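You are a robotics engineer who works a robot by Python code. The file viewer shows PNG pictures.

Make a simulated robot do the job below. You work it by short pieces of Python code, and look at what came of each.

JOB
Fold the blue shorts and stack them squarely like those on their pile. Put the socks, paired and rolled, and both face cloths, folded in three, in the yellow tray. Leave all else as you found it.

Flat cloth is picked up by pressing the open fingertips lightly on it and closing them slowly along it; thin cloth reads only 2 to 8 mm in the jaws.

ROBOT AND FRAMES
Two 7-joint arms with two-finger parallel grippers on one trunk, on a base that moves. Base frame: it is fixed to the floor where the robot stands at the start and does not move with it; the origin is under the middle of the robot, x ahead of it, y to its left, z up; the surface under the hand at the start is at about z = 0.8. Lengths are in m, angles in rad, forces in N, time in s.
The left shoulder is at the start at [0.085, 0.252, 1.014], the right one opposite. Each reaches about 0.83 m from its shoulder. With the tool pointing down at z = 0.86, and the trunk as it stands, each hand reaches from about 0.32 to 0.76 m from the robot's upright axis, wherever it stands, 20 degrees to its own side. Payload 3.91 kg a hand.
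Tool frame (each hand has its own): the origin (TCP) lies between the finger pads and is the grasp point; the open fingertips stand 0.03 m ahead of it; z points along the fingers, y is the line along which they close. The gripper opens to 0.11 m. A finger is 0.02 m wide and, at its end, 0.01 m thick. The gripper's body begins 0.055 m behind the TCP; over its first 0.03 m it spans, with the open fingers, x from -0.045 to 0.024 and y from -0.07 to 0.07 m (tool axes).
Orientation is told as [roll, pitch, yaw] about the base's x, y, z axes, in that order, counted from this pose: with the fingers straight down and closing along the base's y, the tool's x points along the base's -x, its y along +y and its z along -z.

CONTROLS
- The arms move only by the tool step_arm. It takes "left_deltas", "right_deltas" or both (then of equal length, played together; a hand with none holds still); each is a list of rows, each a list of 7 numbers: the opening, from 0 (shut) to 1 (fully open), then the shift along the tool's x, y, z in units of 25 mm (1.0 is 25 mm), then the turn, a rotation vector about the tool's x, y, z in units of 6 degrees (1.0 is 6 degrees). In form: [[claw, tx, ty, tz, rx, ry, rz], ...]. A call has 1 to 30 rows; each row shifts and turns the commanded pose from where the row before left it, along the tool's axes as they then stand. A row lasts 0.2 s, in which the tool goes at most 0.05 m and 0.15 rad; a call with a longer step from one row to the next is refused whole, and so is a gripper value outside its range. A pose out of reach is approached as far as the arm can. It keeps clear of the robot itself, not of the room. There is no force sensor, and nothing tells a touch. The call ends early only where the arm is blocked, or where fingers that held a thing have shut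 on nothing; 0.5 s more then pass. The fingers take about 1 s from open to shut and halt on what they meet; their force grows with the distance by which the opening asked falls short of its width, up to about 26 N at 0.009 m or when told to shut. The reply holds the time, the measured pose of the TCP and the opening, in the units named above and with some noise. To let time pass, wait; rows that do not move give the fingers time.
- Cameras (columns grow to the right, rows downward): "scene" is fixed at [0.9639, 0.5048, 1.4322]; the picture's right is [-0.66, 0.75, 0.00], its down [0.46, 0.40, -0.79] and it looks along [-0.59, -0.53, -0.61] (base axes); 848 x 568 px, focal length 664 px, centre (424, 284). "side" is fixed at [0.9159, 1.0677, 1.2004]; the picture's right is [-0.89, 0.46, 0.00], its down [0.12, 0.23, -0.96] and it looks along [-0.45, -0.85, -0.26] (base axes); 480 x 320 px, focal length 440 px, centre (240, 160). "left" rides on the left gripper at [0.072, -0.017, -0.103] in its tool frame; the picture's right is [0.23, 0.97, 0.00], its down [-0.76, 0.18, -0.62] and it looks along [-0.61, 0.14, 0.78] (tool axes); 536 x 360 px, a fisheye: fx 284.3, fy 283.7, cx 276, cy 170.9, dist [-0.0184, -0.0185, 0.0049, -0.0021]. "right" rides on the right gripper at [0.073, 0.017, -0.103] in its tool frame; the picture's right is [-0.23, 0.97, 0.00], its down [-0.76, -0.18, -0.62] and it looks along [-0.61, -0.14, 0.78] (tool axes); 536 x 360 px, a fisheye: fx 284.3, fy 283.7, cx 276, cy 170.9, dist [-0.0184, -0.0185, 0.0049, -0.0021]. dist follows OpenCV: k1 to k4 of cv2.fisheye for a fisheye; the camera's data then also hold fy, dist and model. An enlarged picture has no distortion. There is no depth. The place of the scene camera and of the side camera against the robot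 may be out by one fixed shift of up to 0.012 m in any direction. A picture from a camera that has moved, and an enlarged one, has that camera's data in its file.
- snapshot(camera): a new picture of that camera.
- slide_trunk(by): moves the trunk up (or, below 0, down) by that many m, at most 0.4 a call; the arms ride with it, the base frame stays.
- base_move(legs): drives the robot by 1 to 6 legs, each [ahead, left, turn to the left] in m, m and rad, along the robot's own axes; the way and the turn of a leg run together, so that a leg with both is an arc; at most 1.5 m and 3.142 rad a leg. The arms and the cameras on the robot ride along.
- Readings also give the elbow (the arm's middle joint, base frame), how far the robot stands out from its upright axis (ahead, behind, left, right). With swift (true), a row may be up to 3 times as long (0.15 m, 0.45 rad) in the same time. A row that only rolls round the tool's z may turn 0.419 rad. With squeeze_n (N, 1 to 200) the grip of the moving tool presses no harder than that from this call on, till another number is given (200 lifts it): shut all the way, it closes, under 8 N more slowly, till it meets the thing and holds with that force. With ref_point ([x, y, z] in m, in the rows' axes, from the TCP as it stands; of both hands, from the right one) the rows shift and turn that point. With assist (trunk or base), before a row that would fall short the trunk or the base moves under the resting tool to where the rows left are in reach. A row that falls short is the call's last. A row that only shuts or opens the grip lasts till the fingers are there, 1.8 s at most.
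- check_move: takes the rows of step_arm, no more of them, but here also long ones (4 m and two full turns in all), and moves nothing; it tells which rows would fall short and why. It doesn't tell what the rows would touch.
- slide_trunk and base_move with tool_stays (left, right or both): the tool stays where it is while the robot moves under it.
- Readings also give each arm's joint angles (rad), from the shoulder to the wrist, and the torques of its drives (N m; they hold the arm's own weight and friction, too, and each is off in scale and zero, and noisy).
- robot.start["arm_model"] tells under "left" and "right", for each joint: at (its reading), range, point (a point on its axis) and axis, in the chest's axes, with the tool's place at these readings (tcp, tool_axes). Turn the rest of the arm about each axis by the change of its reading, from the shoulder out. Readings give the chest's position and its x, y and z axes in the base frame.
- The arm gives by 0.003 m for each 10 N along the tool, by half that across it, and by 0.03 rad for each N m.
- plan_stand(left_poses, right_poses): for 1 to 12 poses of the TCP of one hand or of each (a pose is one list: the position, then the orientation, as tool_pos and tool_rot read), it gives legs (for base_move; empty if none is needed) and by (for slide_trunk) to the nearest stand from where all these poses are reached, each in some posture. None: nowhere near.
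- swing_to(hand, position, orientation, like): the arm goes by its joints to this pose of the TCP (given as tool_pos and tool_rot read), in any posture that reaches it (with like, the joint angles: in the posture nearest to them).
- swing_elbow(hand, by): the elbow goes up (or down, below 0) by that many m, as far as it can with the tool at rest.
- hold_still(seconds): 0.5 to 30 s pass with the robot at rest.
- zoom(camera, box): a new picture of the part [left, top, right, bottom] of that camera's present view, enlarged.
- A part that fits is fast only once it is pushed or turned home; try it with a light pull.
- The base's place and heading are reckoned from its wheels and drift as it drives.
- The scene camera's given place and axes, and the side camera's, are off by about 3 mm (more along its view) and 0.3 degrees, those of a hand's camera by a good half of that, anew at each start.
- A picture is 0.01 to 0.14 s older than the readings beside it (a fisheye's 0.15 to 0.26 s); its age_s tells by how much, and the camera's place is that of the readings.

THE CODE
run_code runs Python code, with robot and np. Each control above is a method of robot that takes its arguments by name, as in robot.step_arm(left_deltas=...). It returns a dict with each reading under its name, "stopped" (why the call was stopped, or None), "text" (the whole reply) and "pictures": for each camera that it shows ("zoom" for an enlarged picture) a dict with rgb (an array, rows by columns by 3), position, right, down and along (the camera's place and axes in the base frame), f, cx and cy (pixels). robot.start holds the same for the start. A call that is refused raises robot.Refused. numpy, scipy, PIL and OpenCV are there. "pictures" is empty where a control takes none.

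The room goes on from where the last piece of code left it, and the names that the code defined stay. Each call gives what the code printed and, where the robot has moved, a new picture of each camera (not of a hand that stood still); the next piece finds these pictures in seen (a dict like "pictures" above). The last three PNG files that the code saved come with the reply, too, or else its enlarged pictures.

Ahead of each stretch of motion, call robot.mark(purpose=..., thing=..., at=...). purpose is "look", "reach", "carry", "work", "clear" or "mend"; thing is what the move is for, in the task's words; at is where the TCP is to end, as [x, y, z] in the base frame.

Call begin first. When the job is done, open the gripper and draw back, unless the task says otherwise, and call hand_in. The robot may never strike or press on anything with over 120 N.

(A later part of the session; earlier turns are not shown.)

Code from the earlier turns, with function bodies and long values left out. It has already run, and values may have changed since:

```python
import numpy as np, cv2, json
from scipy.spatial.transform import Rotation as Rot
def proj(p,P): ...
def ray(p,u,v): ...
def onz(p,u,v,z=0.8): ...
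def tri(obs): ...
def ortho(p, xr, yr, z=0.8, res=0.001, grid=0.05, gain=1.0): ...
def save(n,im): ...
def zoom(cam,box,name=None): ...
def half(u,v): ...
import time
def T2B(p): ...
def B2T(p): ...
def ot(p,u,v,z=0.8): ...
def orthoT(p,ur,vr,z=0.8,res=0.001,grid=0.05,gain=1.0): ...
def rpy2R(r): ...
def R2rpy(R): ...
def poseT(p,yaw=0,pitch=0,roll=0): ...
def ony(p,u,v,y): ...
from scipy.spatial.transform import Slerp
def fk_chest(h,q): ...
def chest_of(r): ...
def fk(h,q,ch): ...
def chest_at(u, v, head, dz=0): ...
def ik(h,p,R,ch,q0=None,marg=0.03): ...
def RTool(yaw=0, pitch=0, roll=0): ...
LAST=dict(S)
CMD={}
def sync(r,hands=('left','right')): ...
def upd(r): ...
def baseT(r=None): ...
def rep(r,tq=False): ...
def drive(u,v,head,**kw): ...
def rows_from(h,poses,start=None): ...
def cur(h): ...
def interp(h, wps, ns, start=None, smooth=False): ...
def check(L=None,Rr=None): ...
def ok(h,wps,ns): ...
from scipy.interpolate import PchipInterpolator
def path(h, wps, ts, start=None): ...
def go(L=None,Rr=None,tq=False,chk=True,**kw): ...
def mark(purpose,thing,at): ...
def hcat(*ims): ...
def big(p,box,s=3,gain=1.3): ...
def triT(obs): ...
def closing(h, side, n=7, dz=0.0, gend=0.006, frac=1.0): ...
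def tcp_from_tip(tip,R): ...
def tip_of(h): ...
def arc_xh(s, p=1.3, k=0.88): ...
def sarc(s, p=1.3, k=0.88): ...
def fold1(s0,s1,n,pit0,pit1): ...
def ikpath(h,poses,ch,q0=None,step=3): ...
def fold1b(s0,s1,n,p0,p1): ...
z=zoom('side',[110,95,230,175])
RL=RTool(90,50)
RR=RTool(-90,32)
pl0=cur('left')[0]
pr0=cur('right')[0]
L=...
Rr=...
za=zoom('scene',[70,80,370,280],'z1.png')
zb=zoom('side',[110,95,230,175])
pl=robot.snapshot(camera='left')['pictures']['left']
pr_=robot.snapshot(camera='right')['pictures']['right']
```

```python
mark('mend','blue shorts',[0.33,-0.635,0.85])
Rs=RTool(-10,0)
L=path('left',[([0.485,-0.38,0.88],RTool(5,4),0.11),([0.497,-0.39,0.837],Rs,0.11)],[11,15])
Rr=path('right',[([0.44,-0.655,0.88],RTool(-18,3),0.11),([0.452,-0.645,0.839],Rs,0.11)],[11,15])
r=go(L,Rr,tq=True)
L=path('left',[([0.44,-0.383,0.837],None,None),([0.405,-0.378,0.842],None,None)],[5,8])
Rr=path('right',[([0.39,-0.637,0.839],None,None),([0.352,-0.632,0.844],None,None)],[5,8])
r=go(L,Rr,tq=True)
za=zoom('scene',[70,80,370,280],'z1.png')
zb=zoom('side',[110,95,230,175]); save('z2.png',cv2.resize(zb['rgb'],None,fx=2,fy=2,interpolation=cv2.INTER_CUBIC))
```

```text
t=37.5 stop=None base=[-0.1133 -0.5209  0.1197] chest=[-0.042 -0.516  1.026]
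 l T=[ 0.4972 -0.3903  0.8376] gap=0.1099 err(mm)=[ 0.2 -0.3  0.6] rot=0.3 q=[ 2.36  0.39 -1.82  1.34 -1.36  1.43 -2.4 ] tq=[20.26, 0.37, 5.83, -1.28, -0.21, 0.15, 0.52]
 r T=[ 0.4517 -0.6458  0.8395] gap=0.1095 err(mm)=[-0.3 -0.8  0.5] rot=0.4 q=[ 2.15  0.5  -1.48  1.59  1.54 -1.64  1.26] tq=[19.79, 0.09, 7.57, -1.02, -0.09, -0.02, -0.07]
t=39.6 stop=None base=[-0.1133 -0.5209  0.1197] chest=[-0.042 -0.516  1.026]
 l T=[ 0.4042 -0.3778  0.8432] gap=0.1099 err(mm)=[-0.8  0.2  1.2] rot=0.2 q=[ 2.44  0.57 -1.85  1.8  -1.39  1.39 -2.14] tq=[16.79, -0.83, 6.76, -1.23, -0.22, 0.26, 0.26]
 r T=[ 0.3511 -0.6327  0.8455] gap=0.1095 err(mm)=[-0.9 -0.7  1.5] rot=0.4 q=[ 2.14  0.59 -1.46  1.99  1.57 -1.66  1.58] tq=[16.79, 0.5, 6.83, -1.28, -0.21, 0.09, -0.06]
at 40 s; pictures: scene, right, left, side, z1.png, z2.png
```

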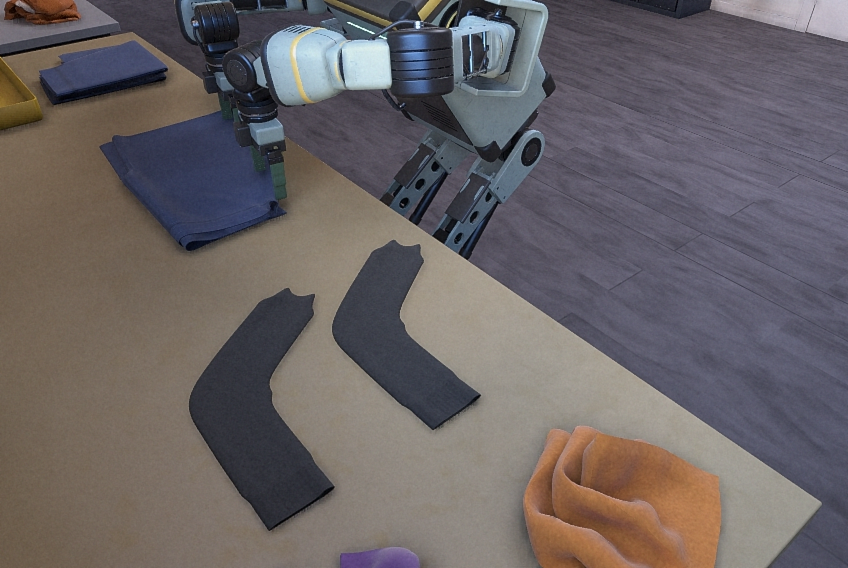

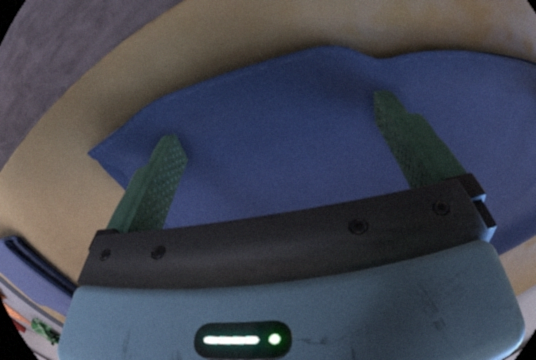

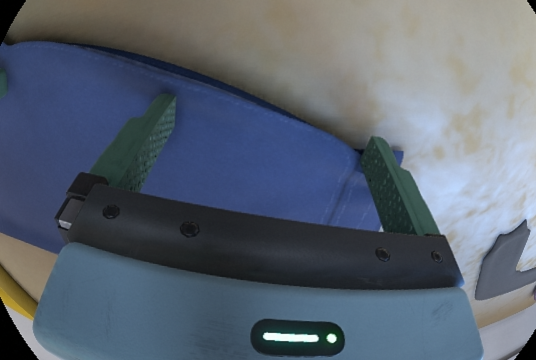

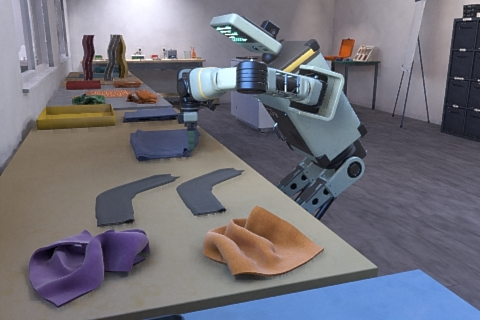

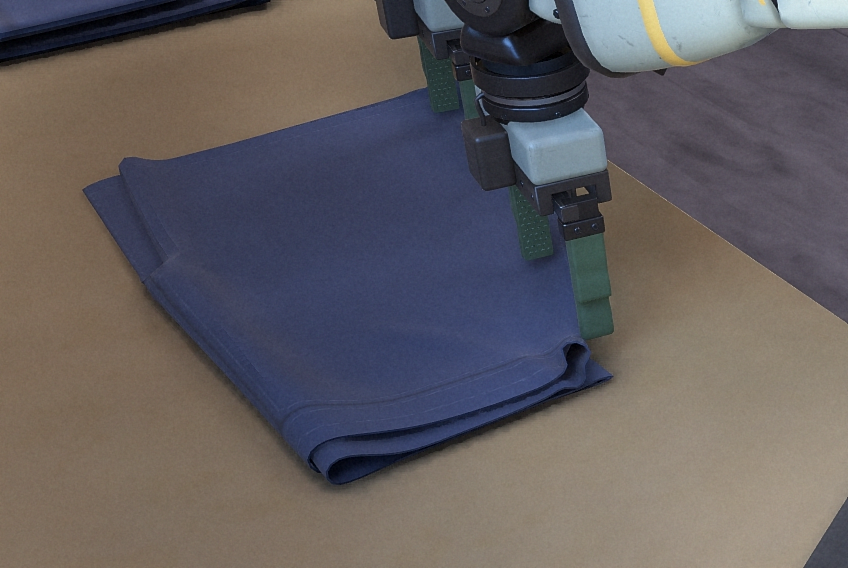

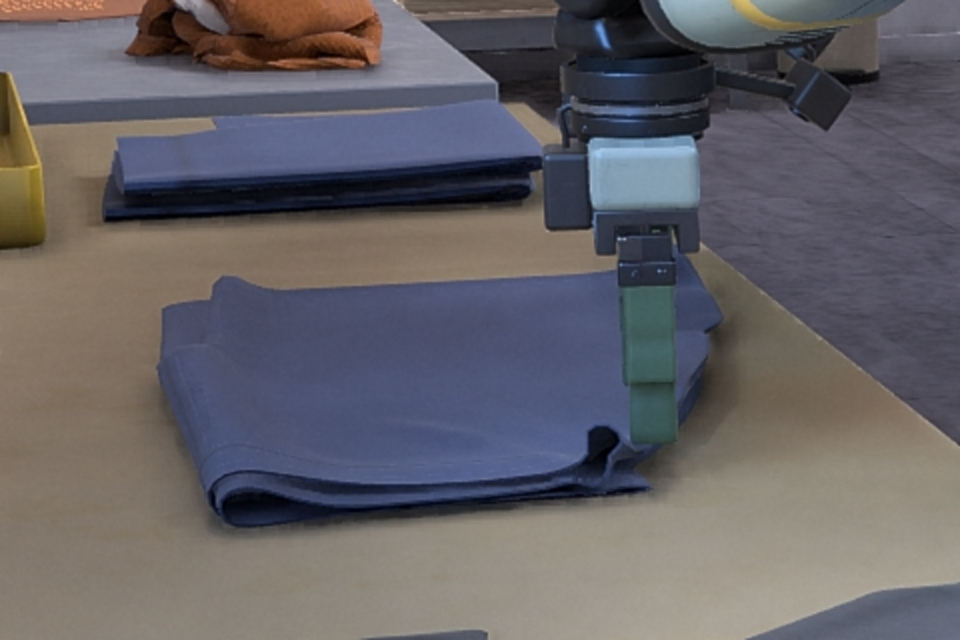

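```python
def as_if(stand,poses):
    # move poses so that the present stand relates to them as `stand` (u,v,head deg) would
    u0,v0,h0=baseT(); Rz=Rot.from_euler('z',h0-stand[2],degrees=True).as_matrix()
    return [(T2B([u0,v0,0])+Rz@(p-T2B([stand[0],stand[1],0])),Rz@R,g) for p,R,g in poses]
def PS(wps): return [(T2B(p),R,g) for p,R,g in wps]
def trial(L,Rr):
    kw={}
    if L: kw['left_deltas']=rows_from('left',L)
    if Rr: kw['right_deltas']=rows_from('right',Rr)
    try: return robot.check_move(**kw)['text']
    except robot.Refused as e: return 'REFUSED '+str(e)
def tp(tip,R,g=0.0): return (tcp_from_tip(tip,R),R,g)
def up_first(h): p,R,g=cur(h); return [(T2B(p+[0.05,0,0.08]),R,g)]
for yawL,pL,pR in ((0,-15,15),(180,-6,6)):
  for st,dv in (((0.0,-0.42,-10),0.2),((0.02,-0.45,0),0.2),((0.02,-0.38,-20),0.24),((0.05,-0.48,-10),0.2)):
    def seq(h):
        u,yaw,pit=(0.585,yawL,pL) if h=='left' else (0.455,0,pR)
        a=[tp([u,-0.30,0.88],RTool(yaw/2,pit,-8)),tp([u,-0.30,0.80],RTool(yaw,pit,-8)),tp([u,-0.56+dv/2,1.0],RTool(yaw,pit,0))]
        b=[tp([u,-0.76,0.9],RTool(yaw,pit,20)),tp([u,-0.83,0.82],RTool(yaw,pit,40))]
        return up_first(h)+as_if(st,PS(a))+as_if((st[0],st[1]-dv,st[2]),PS(b))
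    print(yawL,st,dv,trial(seq('left'),seq('right'))[:260])
```

```text
0 (0.0, -0.42, -10) 0.2 left hand would fall short: row 5, 6 (row 5: the arm would meet the robot's body; short by 0.095 m and 0.227 rad; no clear posture reaches the last pose from here; it does with the base 0.141 m ahead and -0.141 to the left; with assist the robot looks for a pl
0 (0.02, -0.45, 0) 0.2 left hand would fall short: row 5, 6 (row 5: the arm would meet the robot's body; short by 0.145 m and 0.332 rad; no clear posture reaches the last pose from here; it does with the base 0.212 m ahead and -0.212 to the left and the trunk moved by 0.15; with ass
0 (0.02, -0.38, -20) 0.24 left hand would fall short: row 6 (row 6: the arm would meet the robot's body; short by 0.105 m and 0.314 rad; no clear posture reaches the last pose from here; it does with the base 0.141 m ahead and -0.141 to the left; with assist the robot looks for a place
0 (0.05, -0.48, -10) 0.2 left hand would fall short: row 6 (row 6: the arm would meet the robot's body; short by 0.112 m and 0.332 rad; no clear posture reaches the last pose from here; it does with the base 0.0 m ahead and -0.2 to the left; with assist the robot looks for a place fro
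180 (0.0, -0.42, -10) 0.2 left hand would fall short: row 5, 6 (row 5: the arm would meet the robot's body; short by 0.069 m and 0.175 rad; no clear posture reaches the last pose from here; it does with the base 0.212 m ahead and -0.212 to the left; with assist the robot looks for a pl
180 (0.02, -0.45, 0) 0.2 left hand would fall short: row 5, 6 (row 5: the arm would meet the robot's body; short by 0.114 m and 0.262 rad; no clear posture reaches the last pose from here; it does with the base 0.0 m ahead and -0.3 to the left; with assist the robot looks for a place 
180 (0.02, -0.38, -20) 0.24 left hand would fall short: row 6 (row 6: the arm would meet the robot's body; short by 0.094 m and 0.279 rad; no clear posture reaches the last pose from here; it does with the base 0.141 m ahead and -0.141 to the left; with assist the robot looks for a place
180 (0.05, -0.48, -10) 0.2 left hand would fall short: row 6 (row 6: the arm would meet the robot's body; short by 0.104 m and 0.314 rad; no clear posture reaches the last pose from here; it does with the base 0.0 m ahead and -0.2 to the left; with assist the robot looks for a place fro
at 40 s; pictures: scene, side
```

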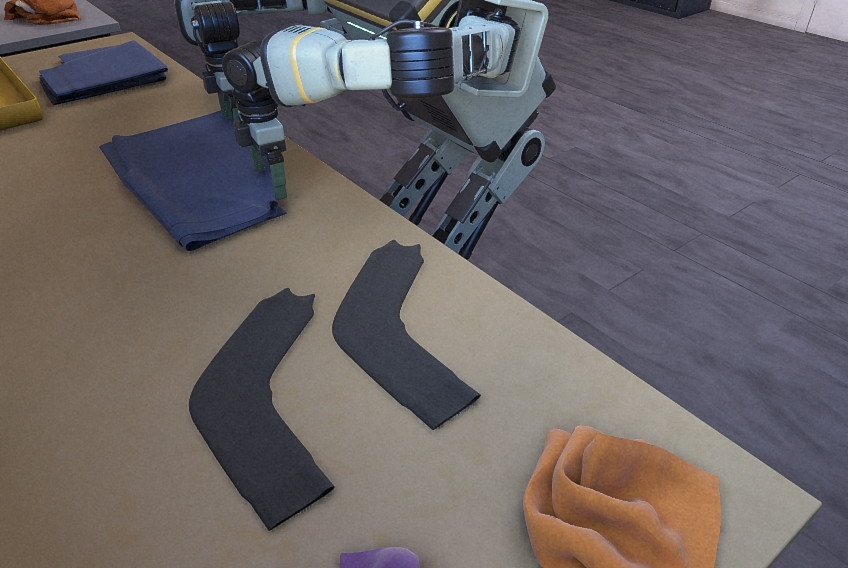

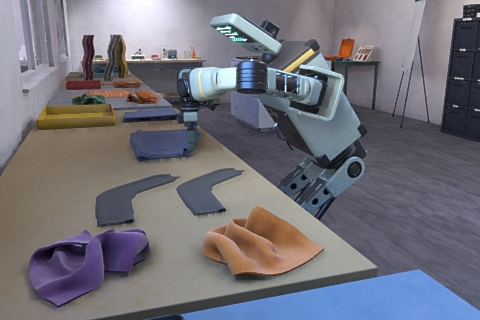

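```python
st=(0.02,-0.38,-20); dv=0.24; yawL,pL,pR=0,-15,15
print(trial(seq('left'),seq('right')))
print(trial(seq('left'),None))
print(trial(None,seq('right')))
away=[(T2B([0.35,-0.95,0.95]),CMD['right'][1],0)]*6
print(trial(seq('left'),away))
```

```text
left hand would fall short: row 6 (row 6: the arm would meet the robot's body; short by 0.105 m and 0.314 rad; no clear posture reaches the last pose from here; it does with the base 0.141 m ahead and -0.141 to the left; with assist the robot looks for a place from which the rows are in reach)
right hand would fall short: row 2, 3, 4 (row 2: the arm would meet the robot's body; short by 0.087 m and 0.14 rad; another posture of the arm reaches the last pose; with assist the robot looks for a place from which the rows are in reach)
left hand would fall short: row 6 (row 6: the arm would meet the robot's body; short by 0.105 m and 0.314 rad; no clear posture reaches the last pose from here; it does with the base 0.141 m ahead and -0.141 to the left; with assist the robot looks for a place from which the rows are in reach)
right hand would fall short: row 2, 3, 4 (row 2: the arm would meet the robot's body; short by 0.087 m and 0.14 rad; another posture of the arm reaches the last pose; with assist the robot looks for a place from which the rows are in reach)
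left hand would fall short: row 6 (row 6: the arm would meet the robot's body; short by 0.105 m and 0.314 rad; no clear posture reaches the last pose from here; it does with the base 0.141 m ahead and -0.141 to the left; with assist the robot looks for a place from which the rows are in reach)
at 40 s; pictures: scene, side
```

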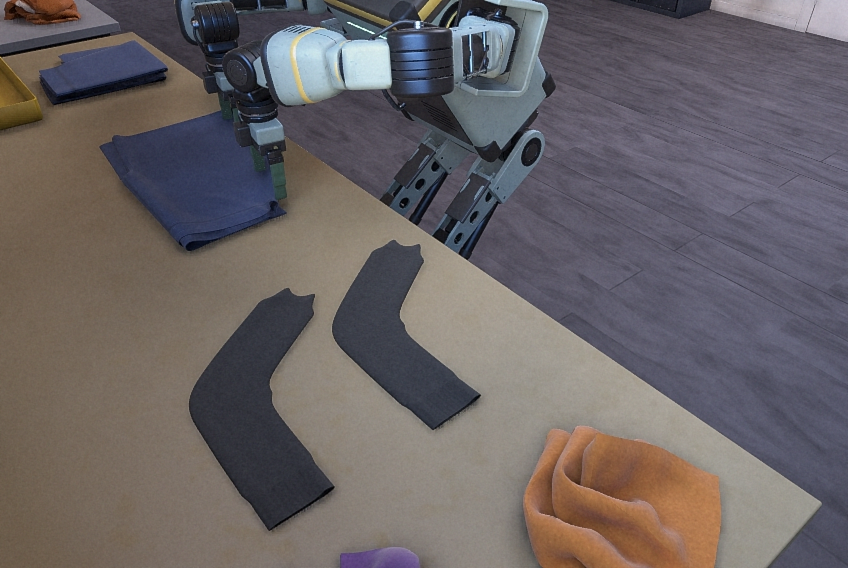

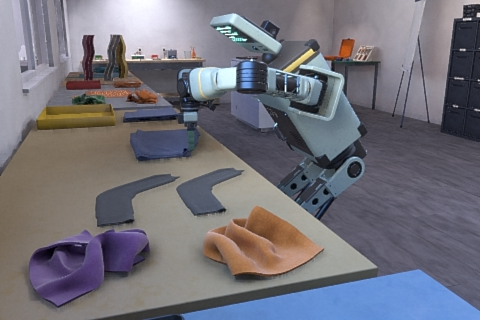

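```python
pr0,Rr0,_=cur('right')
def mind(yaw,pit,ang,roll=0):
    # left hand placed from the right one in direction ang (deg from its own forward toward left)
    d=np.array([np.cos(np.deg2rad(ang-10)),np.sin(np.deg2rad(ang-10)),0])
    Rz=Rot.from_euler('z',-10,degrees=True).as_matrix(); R=Rz@RTool(yaw,pit,roll)
    lo,hi=0.03,0.25
    for _ in range(6):
        m=(lo+hi)/2
        w=[([0.55,-0.38,0.86],Rz@RTool(yaw/2,pit),0.045),(pr0+d*0.2+[0,0.08,0],R,0.045),(pr0+d*m,R,0.045)]
        t=trial(PS(w),None)
        if 'fall short' in t: lo=m
        else: hi=m
    return round(hi,3)
for ang in (15,30,45,90):
    print(ang,[(y,p,mind(y,p,ang)) for y,p in ((0,0),(0,-15),(0,-30),(180,0),(180,-15))])
```

```text
15 [(0, 0, 0.25), (0, -15, 0.25), (0, -30, 0.25), (180, 0, 0.25), (180, -15, 0.25)]
30 [(0, 0, 0.102), (0, -15, 0.25), (0, -30, 0.25), (180, 0, 0.075), (180, -15, 0.25)]
45 [(0, 0, 0.075), (0, -15, 0.092), (0, -30, 0.25), (180, 0, 0.075), (180, -15, 0.04)]
90 [(0, 0, 0.075), (0, -15, 0.061), (0, -30, 0.25), (180, 0, 0.075), (180, -15, 0.061)]
at 40 s; pictures: scene, side
```

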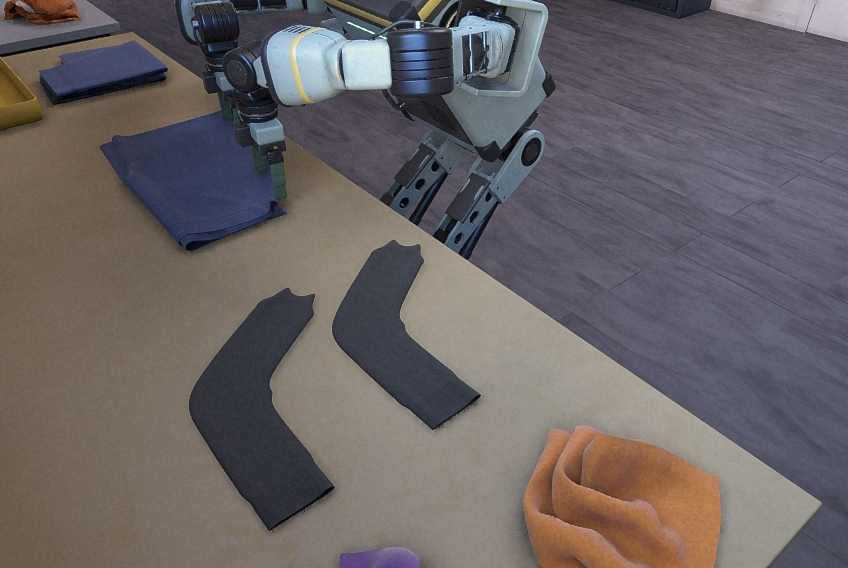

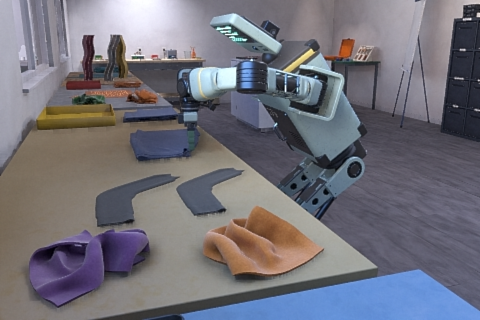

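```python
def spheres(h,q,ch,g=0.03):
    p,R,pts=fk(h,q,ch); out=[]
    sh,el,wr=pts[1],pts[3],pts[5]
    for s in (0.4,0.7,1.0): out.append((*(sh+(el-sh)*s),0.055))
    for s,rr in ((0.25,0.045),(0.45,0.058),(0.65,0.062),(0.82,0.052),(1.0,0.055)): out.append((*(el+(wr-el)*s),rr))
    sy=-0.017 if h=='left' else 0.017
    loc=[(0,0,-0.135,0.043),(0,0.045,-0.082,0.033),(0,-0.045,-0.082,0.033),(0,0,-0.082,0.033),(-0.027,0,-0.075,0.025),(0.078,sy,-0.112,0.022),(0.05,sy,-0.125,0.012)]
    for z in (0.02,-0.005,-0.035):
        for s in (1,-1): loc.append((0,s*(g/2+0.007),z,0.012))
    for x,y,z,rr in loc: out.append((*(p+R@np.array([x,y,z])),rr))
    return np.array(out)
def clear2(a,b):
    d=np.linalg.norm(a[:,None,:3]-b[None,:,:3],axis=2)-a[:,None,3]-b[None,:,3]; return d.min()
def clear_body(a,ch):
    c=(a[3:,:3]-ch[0])@ch[1]; lo=np.array([-0.15,-0.16,-0.32]);hi=np.array([0.125,0.16,0.12])
    d=np.linalg.norm(np.maximum(0,np.maximum(lo-c,c-hi)),axis=1)-a[3:,3]; return d.min()
def evalst(st,Ls,Rs,q0=None,verbose=False):
    ch=chest_at(st[0],st[1],np.deg2rad(st[2]),st[3] if len(st)>3 else 0)
    ql,qr=q0 or (np.array(LAST['left_joint angles']),np.array(LAST['right_joint angles']))
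    worst=[0,1,1,9]
    for a,b in zip(Ls,Rs):
        ql,e1,r1=ik('left',a[0],a[1],ch,ql); qr,e2,r2=ik('right',b[0],b[1],ch,qr)
        A,B=spheres('left',ql,ch,a[2]),spheres('right',qr,ch,b[2])
        m=[max(e1+r1*0.1,e2+r2*0.1),clear2(A,B),min(clear_body(A,ch),clear_body(B,ch)),min(ql[3],qr[3])]
        if verbose: print(np.round(m,3),np.round(ql,2),np.round(qr,2),'low',round(min((A[:15,2]-A[:15,3]).min(),(B[:15,2]-B[:15,3]).min()),3))
        worst=[max(worst[0],m[0]),min(worst[1],m[1]),min(worst[2],m[2]),min(worst[3],m[3])]
    return np.round(worst,3)
def ph(h,pts,yawL,pL,pR):
    u,yaw,pit=(0.585,yawL,pL) if h=='left' else (0.452,0,pR)
    return PS([tp([u,v,z],RTool(yaw,pit,ro),0.03) for v,z,ro in pts])
A=[(-0.30,0.80,-8),(-0.46,0.99,0)]; B=[(-0.66,0.99,15),(-0.82,0.82,40)]
t0=time.time()
for yawL,pL,pR in ((0,-10,15),(0,0,25)):
  for hd in (-15,-30,-45):
    for ub in (0.0,0.08):
        best=[]
        for vb in np.arange(-0.1,-0.55,-0.1):
            a=evalst((ub,vb,hd),ph('left',A,yawL,pL,pR),ph('right',A,yawL,pL,pR))
            b=evalst((ub,vb-0.2,hd),ph('left',B,yawL,pL,pR),ph('right',B,yawL,pL,pR))
            best.append('%.1f:%s/%s'%(vb,'A%.0f'%(1000*min(a[1:3])) if a[0]<0.003 else '-','B%.0f'%(1000*min(b[1:3])) if b[0]<0.003 else '-'))
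        print(yawL,pL,pR,hd,ub,best)
print(time.time()-t0)
```

```text
0 -10 15 -15 0.0 ['-0.1:-/-', '-0.2:-/-', '-0.3:A38/-', '-0.4:-/-', '-0.5:-/-']
0 -10 15 -15 0.08 ['-0.1:-/-', '-0.2:-/-', '-0.3:A14/-', '-0.4:-/-', '-0.5:-/B25']
0 -10 15 -30 0.0 ['-0.1:-/-', '-0.2:A48/-', '-0.3:-/-', '-0.4:-/-', '-0.5:-/B48']
0 -10 15 -30 0.08 ['-0.1:-/-', '-0.2:A24/-', '-0.3:-/-', '-0.4:-/-', '-0.5:-/B7']
0 -10 15 -45 0.0 ['-0.1:A48/-', '-0.2:-/-', '-0.3:-/-', '-0.4:-/B48', '-0.5:-/-']
0 -10 15 -45 0.08 ['-0.1:A48/-', '-0.2:A-4/-', '-0.3:-/-', '-0.4:-/B20', '-0.5:-/-']
0 0 25 -15 0.0 ['-0.1:-/-', '-0.2:-/-', '-0.3:A38/-', '-0.4:-/-', '-0.5:-/-']
0 0 25 -15 0.08 ['-0.1:-/-', '-0.2:A15/-', '-0.3:A-6/-', '-0.4:-/-', '-0.5:-/B-3']
0 0 25 -30 0.0 ['-0.1:-/-', '-0.2:A38/-', '-0.3:-/-', '-0.4:-/-', '-0.5:-/B27']
0 0 25 -30 0.08 ['-0.1:-/-', '-0.2:A6/-', '-0.3:A-34/-', '-0.4:-/B8', '-0.5:-/B-21']
0 0 25 -45 0.0 ['-0.1:A38/-', '-0.2:-/-', '-0.3:-/-', '-0.4:-/B30', '-0.5:-/-']
0 0 25 -45 0.08 ['-0.1:A38/-', '-0.2:A-18/-', '-0.3:-/B36', '-0.4:-/B-6', '-0.5:-/-']
12.950796127319336
at 40 s; pictures: none, as the robot has not moved
```

```python
def ph(h,pts,g=0.045):
    u,yaw,pit=(0.578,0,-10) if h=='left' else (0.455,0,15)
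    return PS([tp([u,v,z],RTool(yaw,pit,ro),g) for v,z,ro in pts])
S1=(0.0,-0.20,-30); S2=(0.0,-0.51,-30)
A=[(-0.30,0.87,-8),(-0.30,0.80,-8),(-0.41,0.96,0)]; B=[(-0.72,0.96,10),(-0.79,0.87,30),(-0.818,0.82,45)]
print(evalst(S1,ph('left',A),ph('right',A),verbose=True))
print(evalst(S2,ph('left',B),ph('right',B),verbose=True))
hl=as_if(S1,ph('left',A[:1]))[0]; hr=as_if(S1,ph('right',A[:1]))[0]
L=path('left',[(cur('left')[0]+[0.01,0,0.045],None,0.10),(B2T(hl[0]),hl[1],0.045)],[3,12])
Rr=path('right',[(cur('right')[0]+[0.0,0,0.045],None,0.10),(B2T(hr[0]),hr[1],0.045)],[3,12])
print(B2T(hl[0]),B2T(hr[0]))
print(evalst(tuple(baseT()),L[::2]+L[-1:],Rr[::2]+Rr[-1:],verbose=True))
print(trial(L,Rr))
```

```text
[0.    0.04  0.087 1.584] [ 2.49  0.74 -1.81  1.61 -1.14  1.44 -1.81] [ 2.33 -0.16 -1.51  1.58  1.43 -1.64  1.19] low 0.938
[0.    0.04  0.09  1.605] [ 2.38  0.75 -1.86  1.63 -1.23  1.32 -1.82] [ 2.23 -0.16 -1.62  1.61  1.32 -1.56  1.23] low 0.868
[0.    0.04  0.132 1.01 ] [ 2.56  0.26 -1.76  1.01 -1.05  1.74 -1.86] [ 2.39  0.16 -1.33  1.65  1.58 -1.68  0.97] low 0.989
[0.    0.04  0.087 1.01 ]
[0.    0.04  0.143 0.792] [ 2.53  0.11 -1.77  0.79 -1.11  1.93 -1.91] [ 2.32  0.23 -1.27  1.66  1.63 -1.59  0.96] low 0.981
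[0.049 0.004 0.175 0.188] [ 2.33 -0.34 -2.23  0.19 -1.    1.98 -2.13] [ 1.99  0.51 -1.2   1.7   1.69 -1.35  0.69] low 0.908
[ 0.1   -0.01   0.172  0.241] [ 2.22 -0.37 -2.    0.24 -1.38  1.98 -2.05] [ 1.78  0.58 -1.11  1.59  1.85 -1.25  0.44] low 0.832
[ 0.1   -0.01   0.143  0.188]
[ 0.43928139 -0.31118204  0.89925671] [ 0.32170629 -0.3794831   0.89869577]
[0.    0.104 0.141 1.775] [ 2.47  0.57 -1.83  1.78 -1.36  1.43 -2.16] [ 2.17  0.57 -1.44  1.97  1.61 -1.69  1.57] low 0.91
[0.    0.106 0.136 1.735] [ 2.5   0.57 -1.81  1.73 -1.31  1.47 -2.19] [ 2.22  0.57 -1.41  1.95  1.67 -1.73  1.57] low 0.936
[0.    0.107 0.125 1.692] [ 2.5   0.58 -1.8   1.69 -1.27  1.47 -2.1 ] [ 2.23  0.52 -1.42  1.98  1.62 -1.73  1.47] low 0.939
[0.    0.101 0.113 1.661] [ 2.5   0.61 -1.8   1.66 -1.23  1.46 -2.01] [ 2.26  0.4  -1.43  1.96  1.56 -1.72  1.41] low 0.941
[0.    0.069 0.103 1.638] [ 2.49  0.65 -1.8   1.64 -1.19  1.45 -1.92] [ 2.28  0.22 -1.46  1.88  1.51 -1.7   1.35] low 0.941
[0.    0.047 0.094 1.619] [ 2.49  0.71 -1.81  1.62 -1.16  1.45 -1.85] [ 2.31 -0.02 -1.49  1.71  1.45 -1.67  1.26] low 0.94
[0.    0.04  0.087 1.584] [ 2.49  0.74 -1.81  1.61 -1.14  1.44 -1.81] [ 2.33 -0.16 -1.5   1.58  1.42 -1.65  1.19] low 0.938
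[0.    0.04  0.087 1.584]
every row is in reach
at 40 s; pictures: scene, side
```

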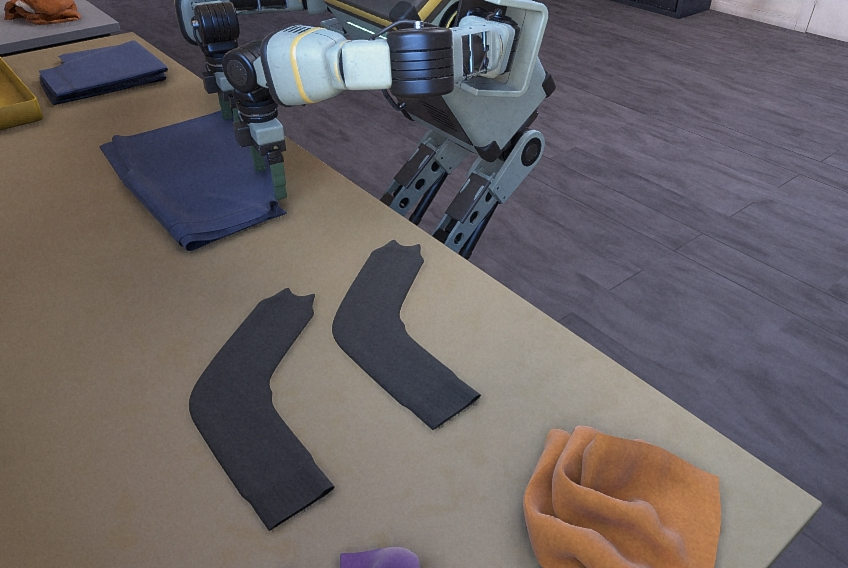

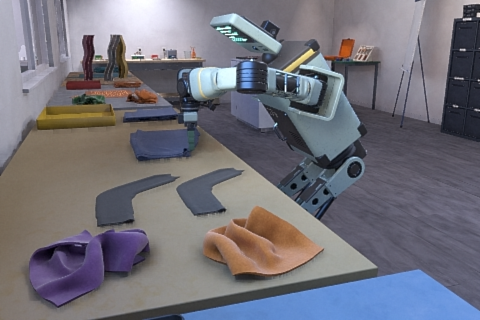

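```python
S1=(0.03,-0.21,-30); S2=(0.03,-0.61,-30)
A=[(-0.30,0.87,-8),(-0.30,0.80,-8),(-0.37,0.92,0)]; B=[(-0.77,0.92,0),(-0.80,0.86,25),(-0.818,0.82,42)]
a=evalst(S1,ph('left',A),ph('right',A),verbose=True)
b=evalst(S2,ph('left',B),ph('right',B),verbose=True)
hl=as_if(S1,ph('left',A[:1]))[0]; hr=as_if(S1,ph('right',A[:1]))[0]
L=path('left',[(cur('left')[0]+[0.01,0,0.045],None,0.10),(B2T(hl[0]),hl[1],0.045)],[3,11])
Rr=path('right',[(cur('right')[0]+[0.0,0,0.045],None,0.10),(B2T(hr[0]),hr[1],0.045)],[3,11])
c=evalst(tuple(baseT()),L[::2],Rr[::2]); print(a,b,c)
if max(a[0],b[0],c[0])<0.003 and min(a[1],b[1],c[1])>0.02:
    mark('reach','blue shorts',[0.58,-0.296,0.90])
    r=go(L,Rr)
    if r and not r['stopped']: r=drive(*S1)
```

```text
[0.    0.04  0.057 1.692] [ 2.52  0.79 -1.82  1.75 -1.15  1.41 -1.73] [ 2.34 -0.15 -1.5   1.69  1.44 -1.67  1.29] low 0.938
[0.    0.04  0.06  1.713] [ 2.41  0.8  -1.87  1.77 -1.25  1.29 -1.73] [ 2.23 -0.16 -1.62  1.71  1.33 -1.58  1.33] low 0.868
[0.    0.04  0.08  1.417] [ 2.56  0.48 -1.79  1.42 -1.06  1.61 -1.71] [ 2.34  0.1  -1.37  1.79  1.53 -1.65  1.17] low 0.983
[0.    0.04  0.08  1.417] [ 2.56  0.48 -1.79  1.42 -1.06  1.61 -1.71] [ 2.35  0.1  -1.37  1.79  1.54 -1.64  1.17] low 0.983
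[0.    0.04  0.138 0.93 ] [ 2.42  0.07 -1.94  0.93 -1.1   1.91 -1.78] [ 2.04  0.39 -1.29  1.9   1.54 -1.32  1.02] low 0.906
[0.016 0.026 0.176 0.496] [ 2.35 -0.29 -2.54  0.5  -0.76  1.98 -2.02] [ 1.8   0.53 -1.21  1.87  1.65 -1.12  0.79] low 0.837
[0.    0.04  0.057 1.417] [0.016 0.026 0.08  0.496] [0.    0.04  0.057 1.692]
at 40 s; pictures: none, as the robot has not moved
```

```python
S2=(0.03,-0.645,-30); B=[(-0.79,0.91,0),(-0.805,0.86,25),(-0.818,0.82,42)]
print(evalst(S2,ph('left',B),ph('right',B),verbose=True))
mark('reach','blue shorts',[0.58,-0.296,0.90])
r=go(L,Rr)
if r and not r['stopped']: r=drive(*S1)
za=zoom('scene',[70,80,370,280],'z1.png')
pl=robot.snapshot(camera='left')['pictures']['left']; pr_=robot.snapshot(camera='right')['pictures']['right']
save('o1.png',hcat(orthoT(pl,(0.36,0.68),(-0.48,-0.2),z=0.808,res=0.0005,gain=1.3,grid=0.02),orthoT(pr_,(0.36,0.68),(-0.48,-0.2),z=0.808,res=0.0005,gain=1.5,grid=0.02)))
```

```text
[0.    0.04  0.075 1.479] [ 2.56  0.53 -1.8   1.48 -1.07  1.59 -1.7 ] [ 2.34  0.07 -1.39  1.79  1.52 -1.63  1.2 ] low 0.982
[0.    0.04  0.127 1.105] [ 2.45  0.18 -1.94  1.1  -1.09  1.87 -1.73] [ 2.05  0.32 -1.31  1.9   1.51 -1.32  1.09] low 0.906
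[0.    0.039 0.164 0.638] [ 2.39 -0.21 -2.5   0.64 -0.78  1.98 -1.98] [ 1.81  0.46 -1.24  1.89  1.59 -1.1   0.88] low 0.837
[0.    0.039 0.075 0.638]
Traceback (most recent call last):
  File "code33", line 5, in <module>
    r=go(L,Rr)
  File "code12", line 22, in go
    r=upd(robot.step_arm(**a,**kw))
          ~~~~~~~~~~~~~~^^^^^^^^^^
Refused: row 11 steps farther than a row can; nothing moved
at 40 s; pictures: scene, side
```

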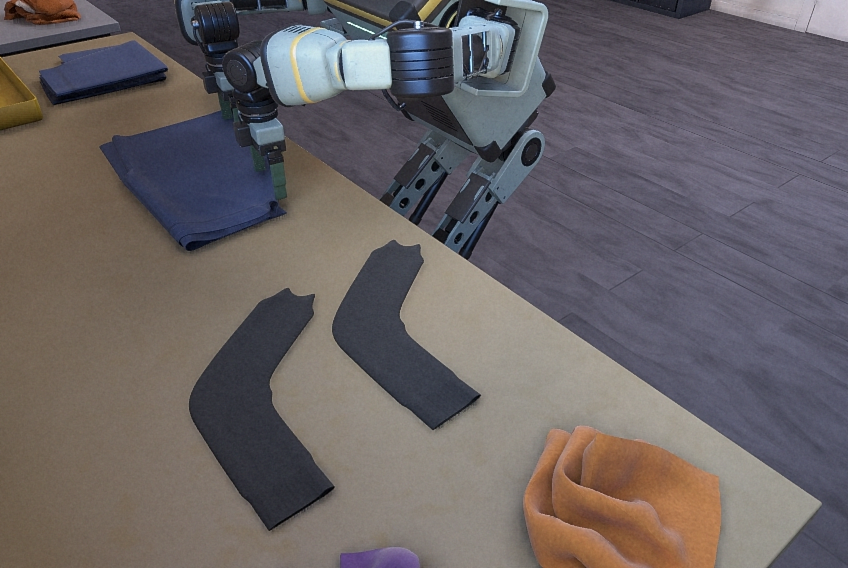

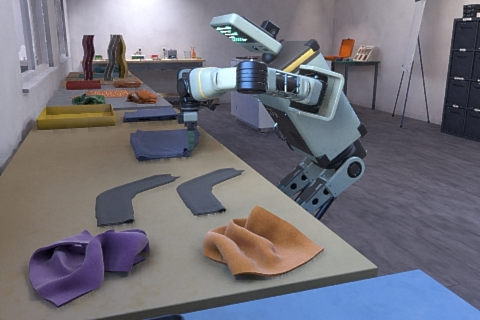

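```python
from scipy.interpolate import CubicHermiteSpline
def path(h,wps,ts,start=None,ease=0.4):
    p,R,g=start or cur(h); Ps=[np.array(p,float)];Rs=[R];Gs=[g]
    for (pn,Rn,gn) in wps:
        Ps.append(Ps[-1] if pn is None else np.array(pn,float)); Rs.append(Rs[-1] if Rn is None else Rn); Gs.append(Gs[-1] if gn is None else gn)
    Ps=np.array(Ps); t=np.r_[0,ts].astype(float); tt=np.arange(1,ts[-1]+1)
    D=PchipInterpolator(t,Ps).derivative()(t)
    D[0]=ease*(Ps[1]-Ps[0])/(t[1]-t[0]); D[-1]=ease*(Ps[-1]-Ps[-2])/(t[-1]-t[-2])
    P=CubicHermiteSpline(t,Ps,D)(tt)
    RR=Slerp(t,Rot.from_matrix(Rs))(tt).as_matrix(); G=np.interp(tt,t,Gs)
    out=[(T2B(P[i]),RR[i],float(G[i])) for i in range(len(tt))]
    pp=np.vstack([Ps[:1],P]); st=np.linalg.norm(np.diff(pp,axis=0),axis=1).max()
    ra=max(Rot.from_matrix(a.T@b).magnitude() for a,b in zip([R]+list(RR[:-1]),RR))
    if st>0.0495 or ra>0.149: print('WARNING step',h,round(st,4),round(ra,3))
    return out
L=path('left',[(cur('left')[0]+[0.01,0,0.045],None,0.10),(B2T(hl[0]),hl[1],0.045)],[3,12])
Rr=path('right',[(cur('right')[0]+[0.0,0,0.045],None,0.10),(B2T(hr[0]),hr[1],0.045)],[3,12])
mark('reach','blue shorts',[0.58,-0.296,0.90])
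r=go(L,Rr)
if r and not r['stopped']: r=drive(*S1)
za=zoom('scene',[70,80,370,280],'z1.png')
def snap(c): return robot.snapshot(camera=c)['pictures'][c]
pl=snap('left'); pr_=snap('right')
save('o1.png',hcat(orthoT(pl,(0.36,0.68),(-0.48,-0.2),z=0.808,res=0.0005,gain=1.3,grid=0.02),orthoT(pr_,(0.36,0.68),(-0.48,-0.2),z=0.808,res=0.0005,gain=1.5,grid=0.02)))
```

```text
t=42.7 stop=None base=[-0.1133 -0.5209  0.1197] chest=[-0.041 -0.517  1.026]
 l T=[ 0.4081 -0.3177  0.9001] gap=0.0451 err(mm)=[-0.2 -0.1  0.8] rot=0.1 q=[ 2.51  0.79 -1.8   1.76 -1.16  1.42 -1.71]
 r T=[ 0.2908 -0.3867  0.8988] gap=0.0444 err(mm)=[ 0.1 -0.8  0.1] rot=0.1 q=[ 2.33 -0.14 -1.49  1.71  1.44 -1.68  1.3 ]
t=46.4 stop=None base=[  0.0351  -0.2024 -29.5595] chest=[ 0.092 -0.236  1.026]
 l T=[ 0.581  -0.2849  0.9003] gap=0.0451 err(mm)=[0. 0. 0.] rot=0.0 q=[ 2.51  0.79 -1.8   1.76 -1.16  1.42 -1.71]
 r T=[ 0.4446 -0.2866  0.8989] gap=0.0444 err(mm)=[0. 0. 0.] rot=0.0 q=[ 2.33 -0.14 -1.49  1.71  1.44 -1.68  1.3 ]
at 46 s; pictures: scene, right, left, side, z1.png, o1.png
```

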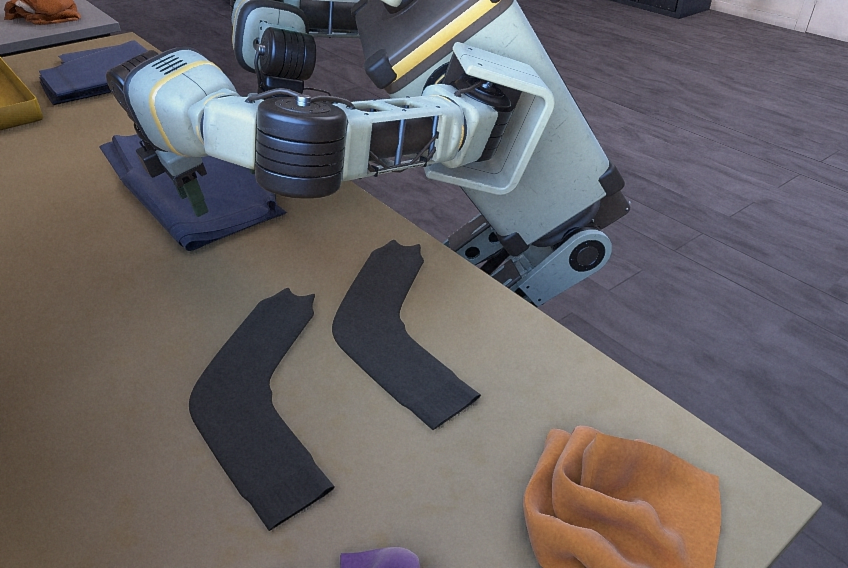

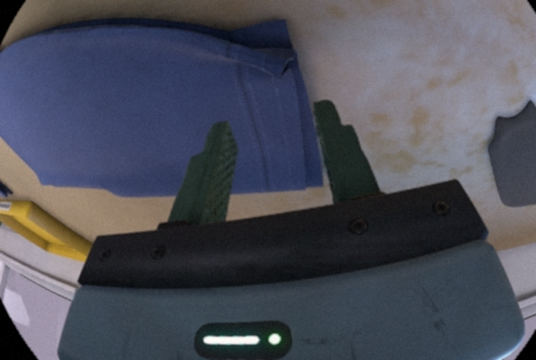

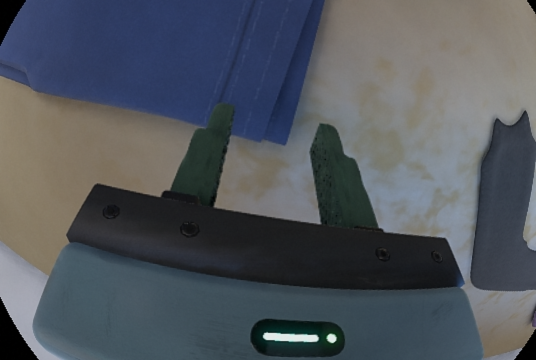

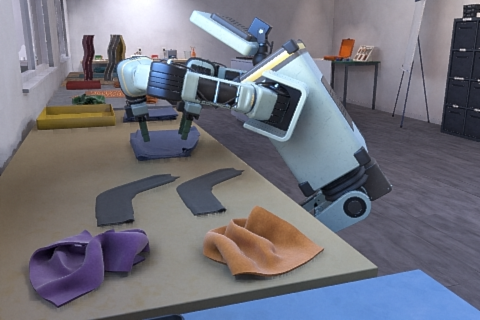

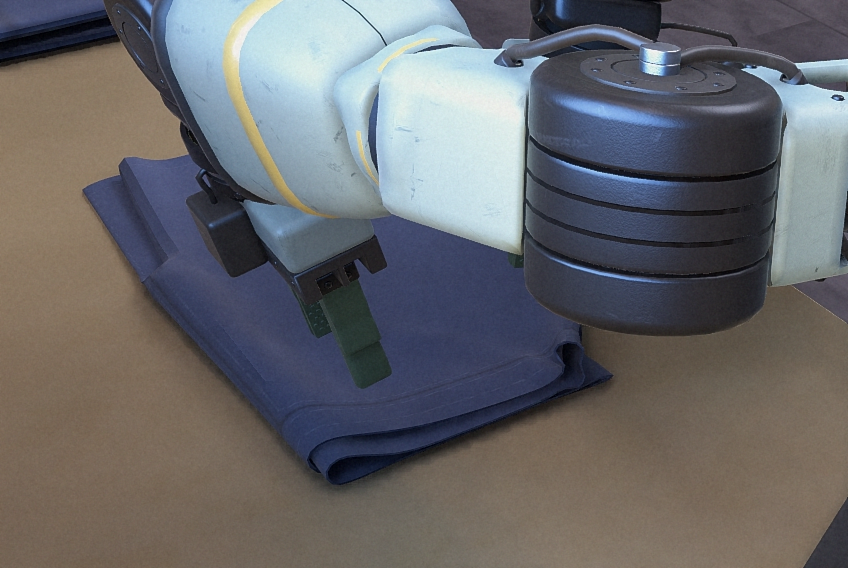

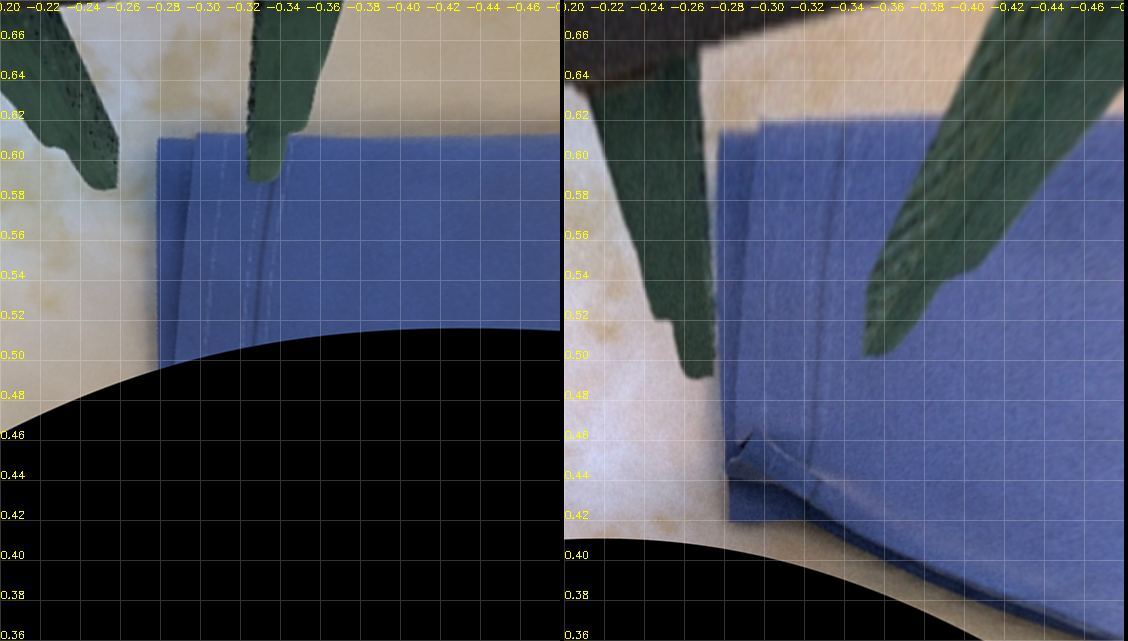

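```python
RLg=RTool(0,-10,-7); RRg=RTool(0,15,-7)
mark('reach','blue shorts',tcp_from_tip([0.578,-0.297,0.798],RLg))
L=path('left',[tp([0.578,-0.297,0.815],RLg,0.05),tp([0.578,-0.297,0.798],RLg,0.05)],[4,8])
Rr=path('right',[tp([0.458,-0.295,0.818],RRg,0.045),tp([0.458,-0.295,0.801],RRg,0.045)],[4,8])
r=go(L,Rr,tq=True)
za=zoom('scene',[160,160,310,260],'z1.png')
zb=zoom('side',[125,120,205,173]); save('z2.png',cv2.resize(zb['rgb'],None,fx=2,fy=2,interpolation=cv2.INTER_CUBIC))
```

```text
t=48.2 stop=None base=[  0.0352  -0.2022 -29.5595] chest=[ 0.092 -0.235  1.026]
 l T=[ 0.5832 -0.2927  0.8315] gap=0.0511 err(mm)=[0.  0.7 4.2] rot=0.2 q=[ 2.4   0.75 -1.86  1.75 -1.24  1.31 -1.72] tq=[14.17, -1.81, 4.16, -0.72, -0.08, 0.08, 0.32]
 r T=[ 0.4506 -0.2911  0.8322] gap=0.0444 err(mm)=[0.4 0.3 2.4] rot=0.4 q=[ 2.22 -0.13 -1.6   1.73  1.31 -1.59  1.33] tq=[13.33, 1.06, 5.46, -0.37, 0.12, 0.23, -0.01]
at 48 s; pictures: scene, right, left, side, z1.png, z2.png
```

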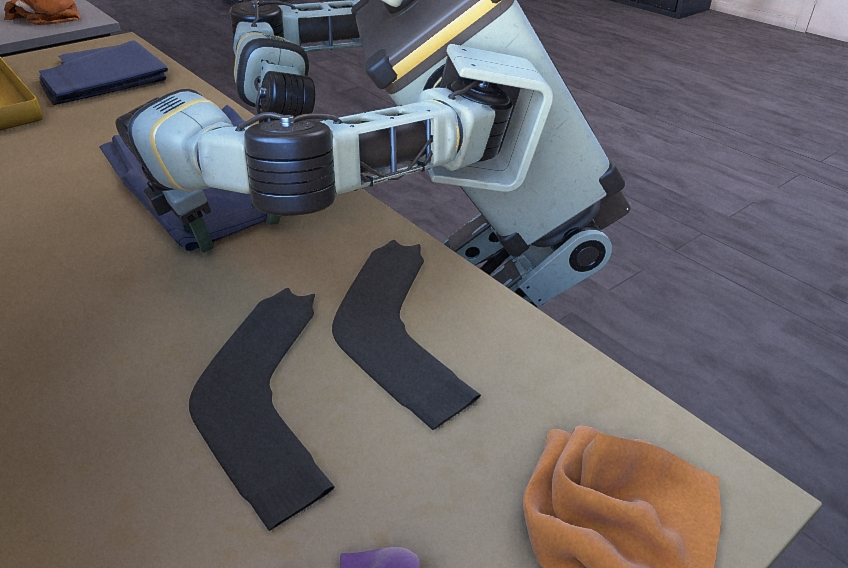

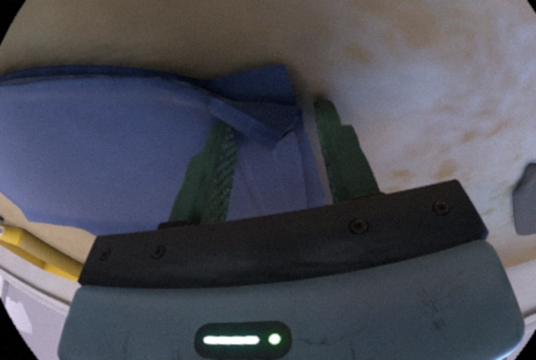

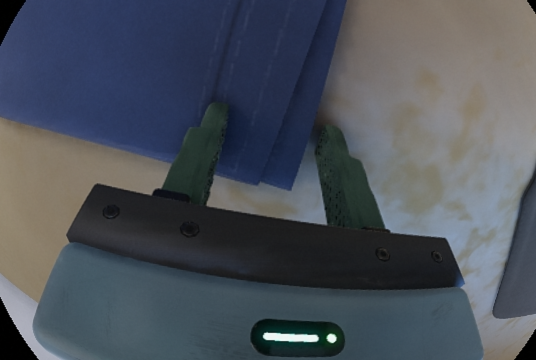

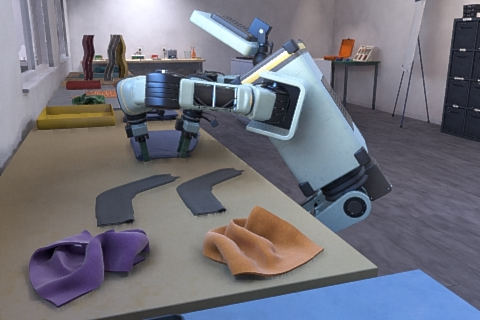

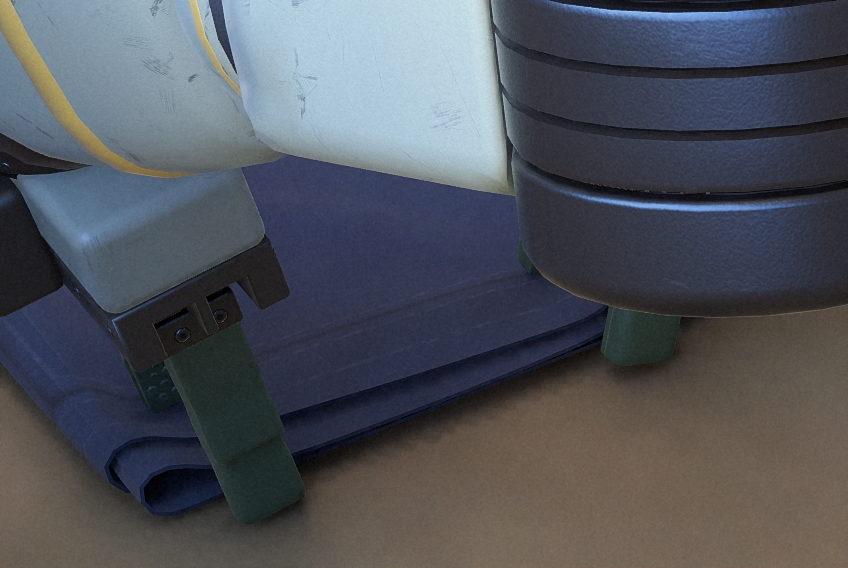

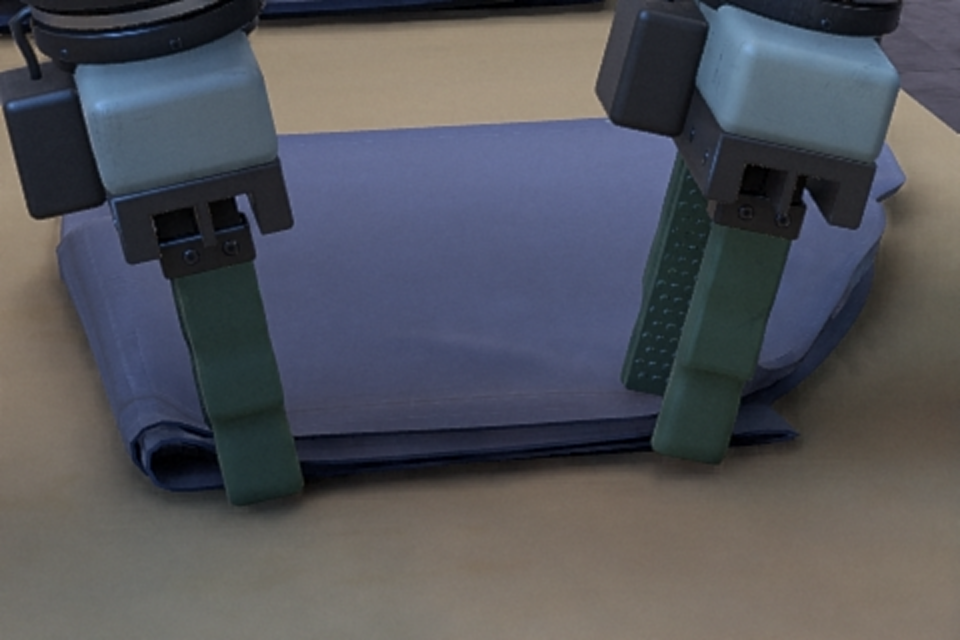

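```python
def scoop(h,Rfun,inner,t0,thick,gend,n=7,tmax=19,dz=0.0):
    # close about the inner finger's tip edge while tipping so that the outer finger stays on the table
    p,R,g=cur(h); y=B2T(R[:,1]); s=np.sign(y@np.array(inner,float))
    piv=p+0.03*B2T(R[:,2])+s*y*g/2; out=[]
    for i in range(1,n+1):
        gi=g+(gend-g)*i/n
        t=max(t0,min(tmax,np.rad2deg(np.arcsin(min(1,thick/(gi+0.01))))))
        Rn=Rfun(t); c=piv+[0,0,dz*i/n]-s*B2T(Rn[:,1])*gi/2
        out.append((T2B(tcp_from_tip(c,Rn)),Rn,gi if i<n else 0.0))
    return out+[(out[-1][0],out[-1][1],0.0)]*2
mark('work','blue shorts',[0.583,-0.305,0.83])
L=scoop('left',lambda t:RTool(0,-10,-t),[0,-1,0],7,0.0072,0.012,dz=0.001)
Rr=scoop('right',lambda t:RTool(0,15,-t),[0,-1,0],7,0.0085,0.012)
print(evalst(tuple(baseT()),L[-1:],Rr[-1:],verbose=True))
r=go(L,Rr,tq=True)
za=zoom('scene',[160,160,310,260],'z1.png')
zb=zoom('side',[125,120,205,173]); save('z2.png',cv2.resize(zb['rgb'],None,fx=2,fy=2,interpolation=cv2.INTER_CUBIC))
```

```text
[0.    0.036 0.054 1.688] [ 2.35  0.84 -1.82  1.82 -1.26  1.12 -1.76] [ 2.27 -0.21 -1.67  1.69  1.32 -1.71  1.33] low 0.856
[0.    0.036 0.054 1.688]
t=50.2 stop=None base=[  0.0352  -0.2022 -29.5595] chest=[ 0.092 -0.234  1.026]
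 l T=[ 0.5823 -0.3049  0.8305] gap=0.0066 err(mm)=[-0.9  1.6  2.5] rot=0.5 q=[ 2.34  0.84 -1.81  1.81 -1.26  1.13 -1.78] tq=[14.69, -1.44, 5.31, -0.43, -0.31, -0.33, 0.34]
 r T=[ 0.4506 -0.3     0.8327] gap=0.0084 err(mm)=[0.4 2.3 3.5] rot=0.2 q=[ 2.28 -0.21 -1.67  1.67  1.32 -1.7   1.31] tq=[13.46, 1.87, 4.07, -1.29, 0.21, 0.04, 0.03]
at 50 s; pictures: scene, right, left, side, z1.png, z2.png
```

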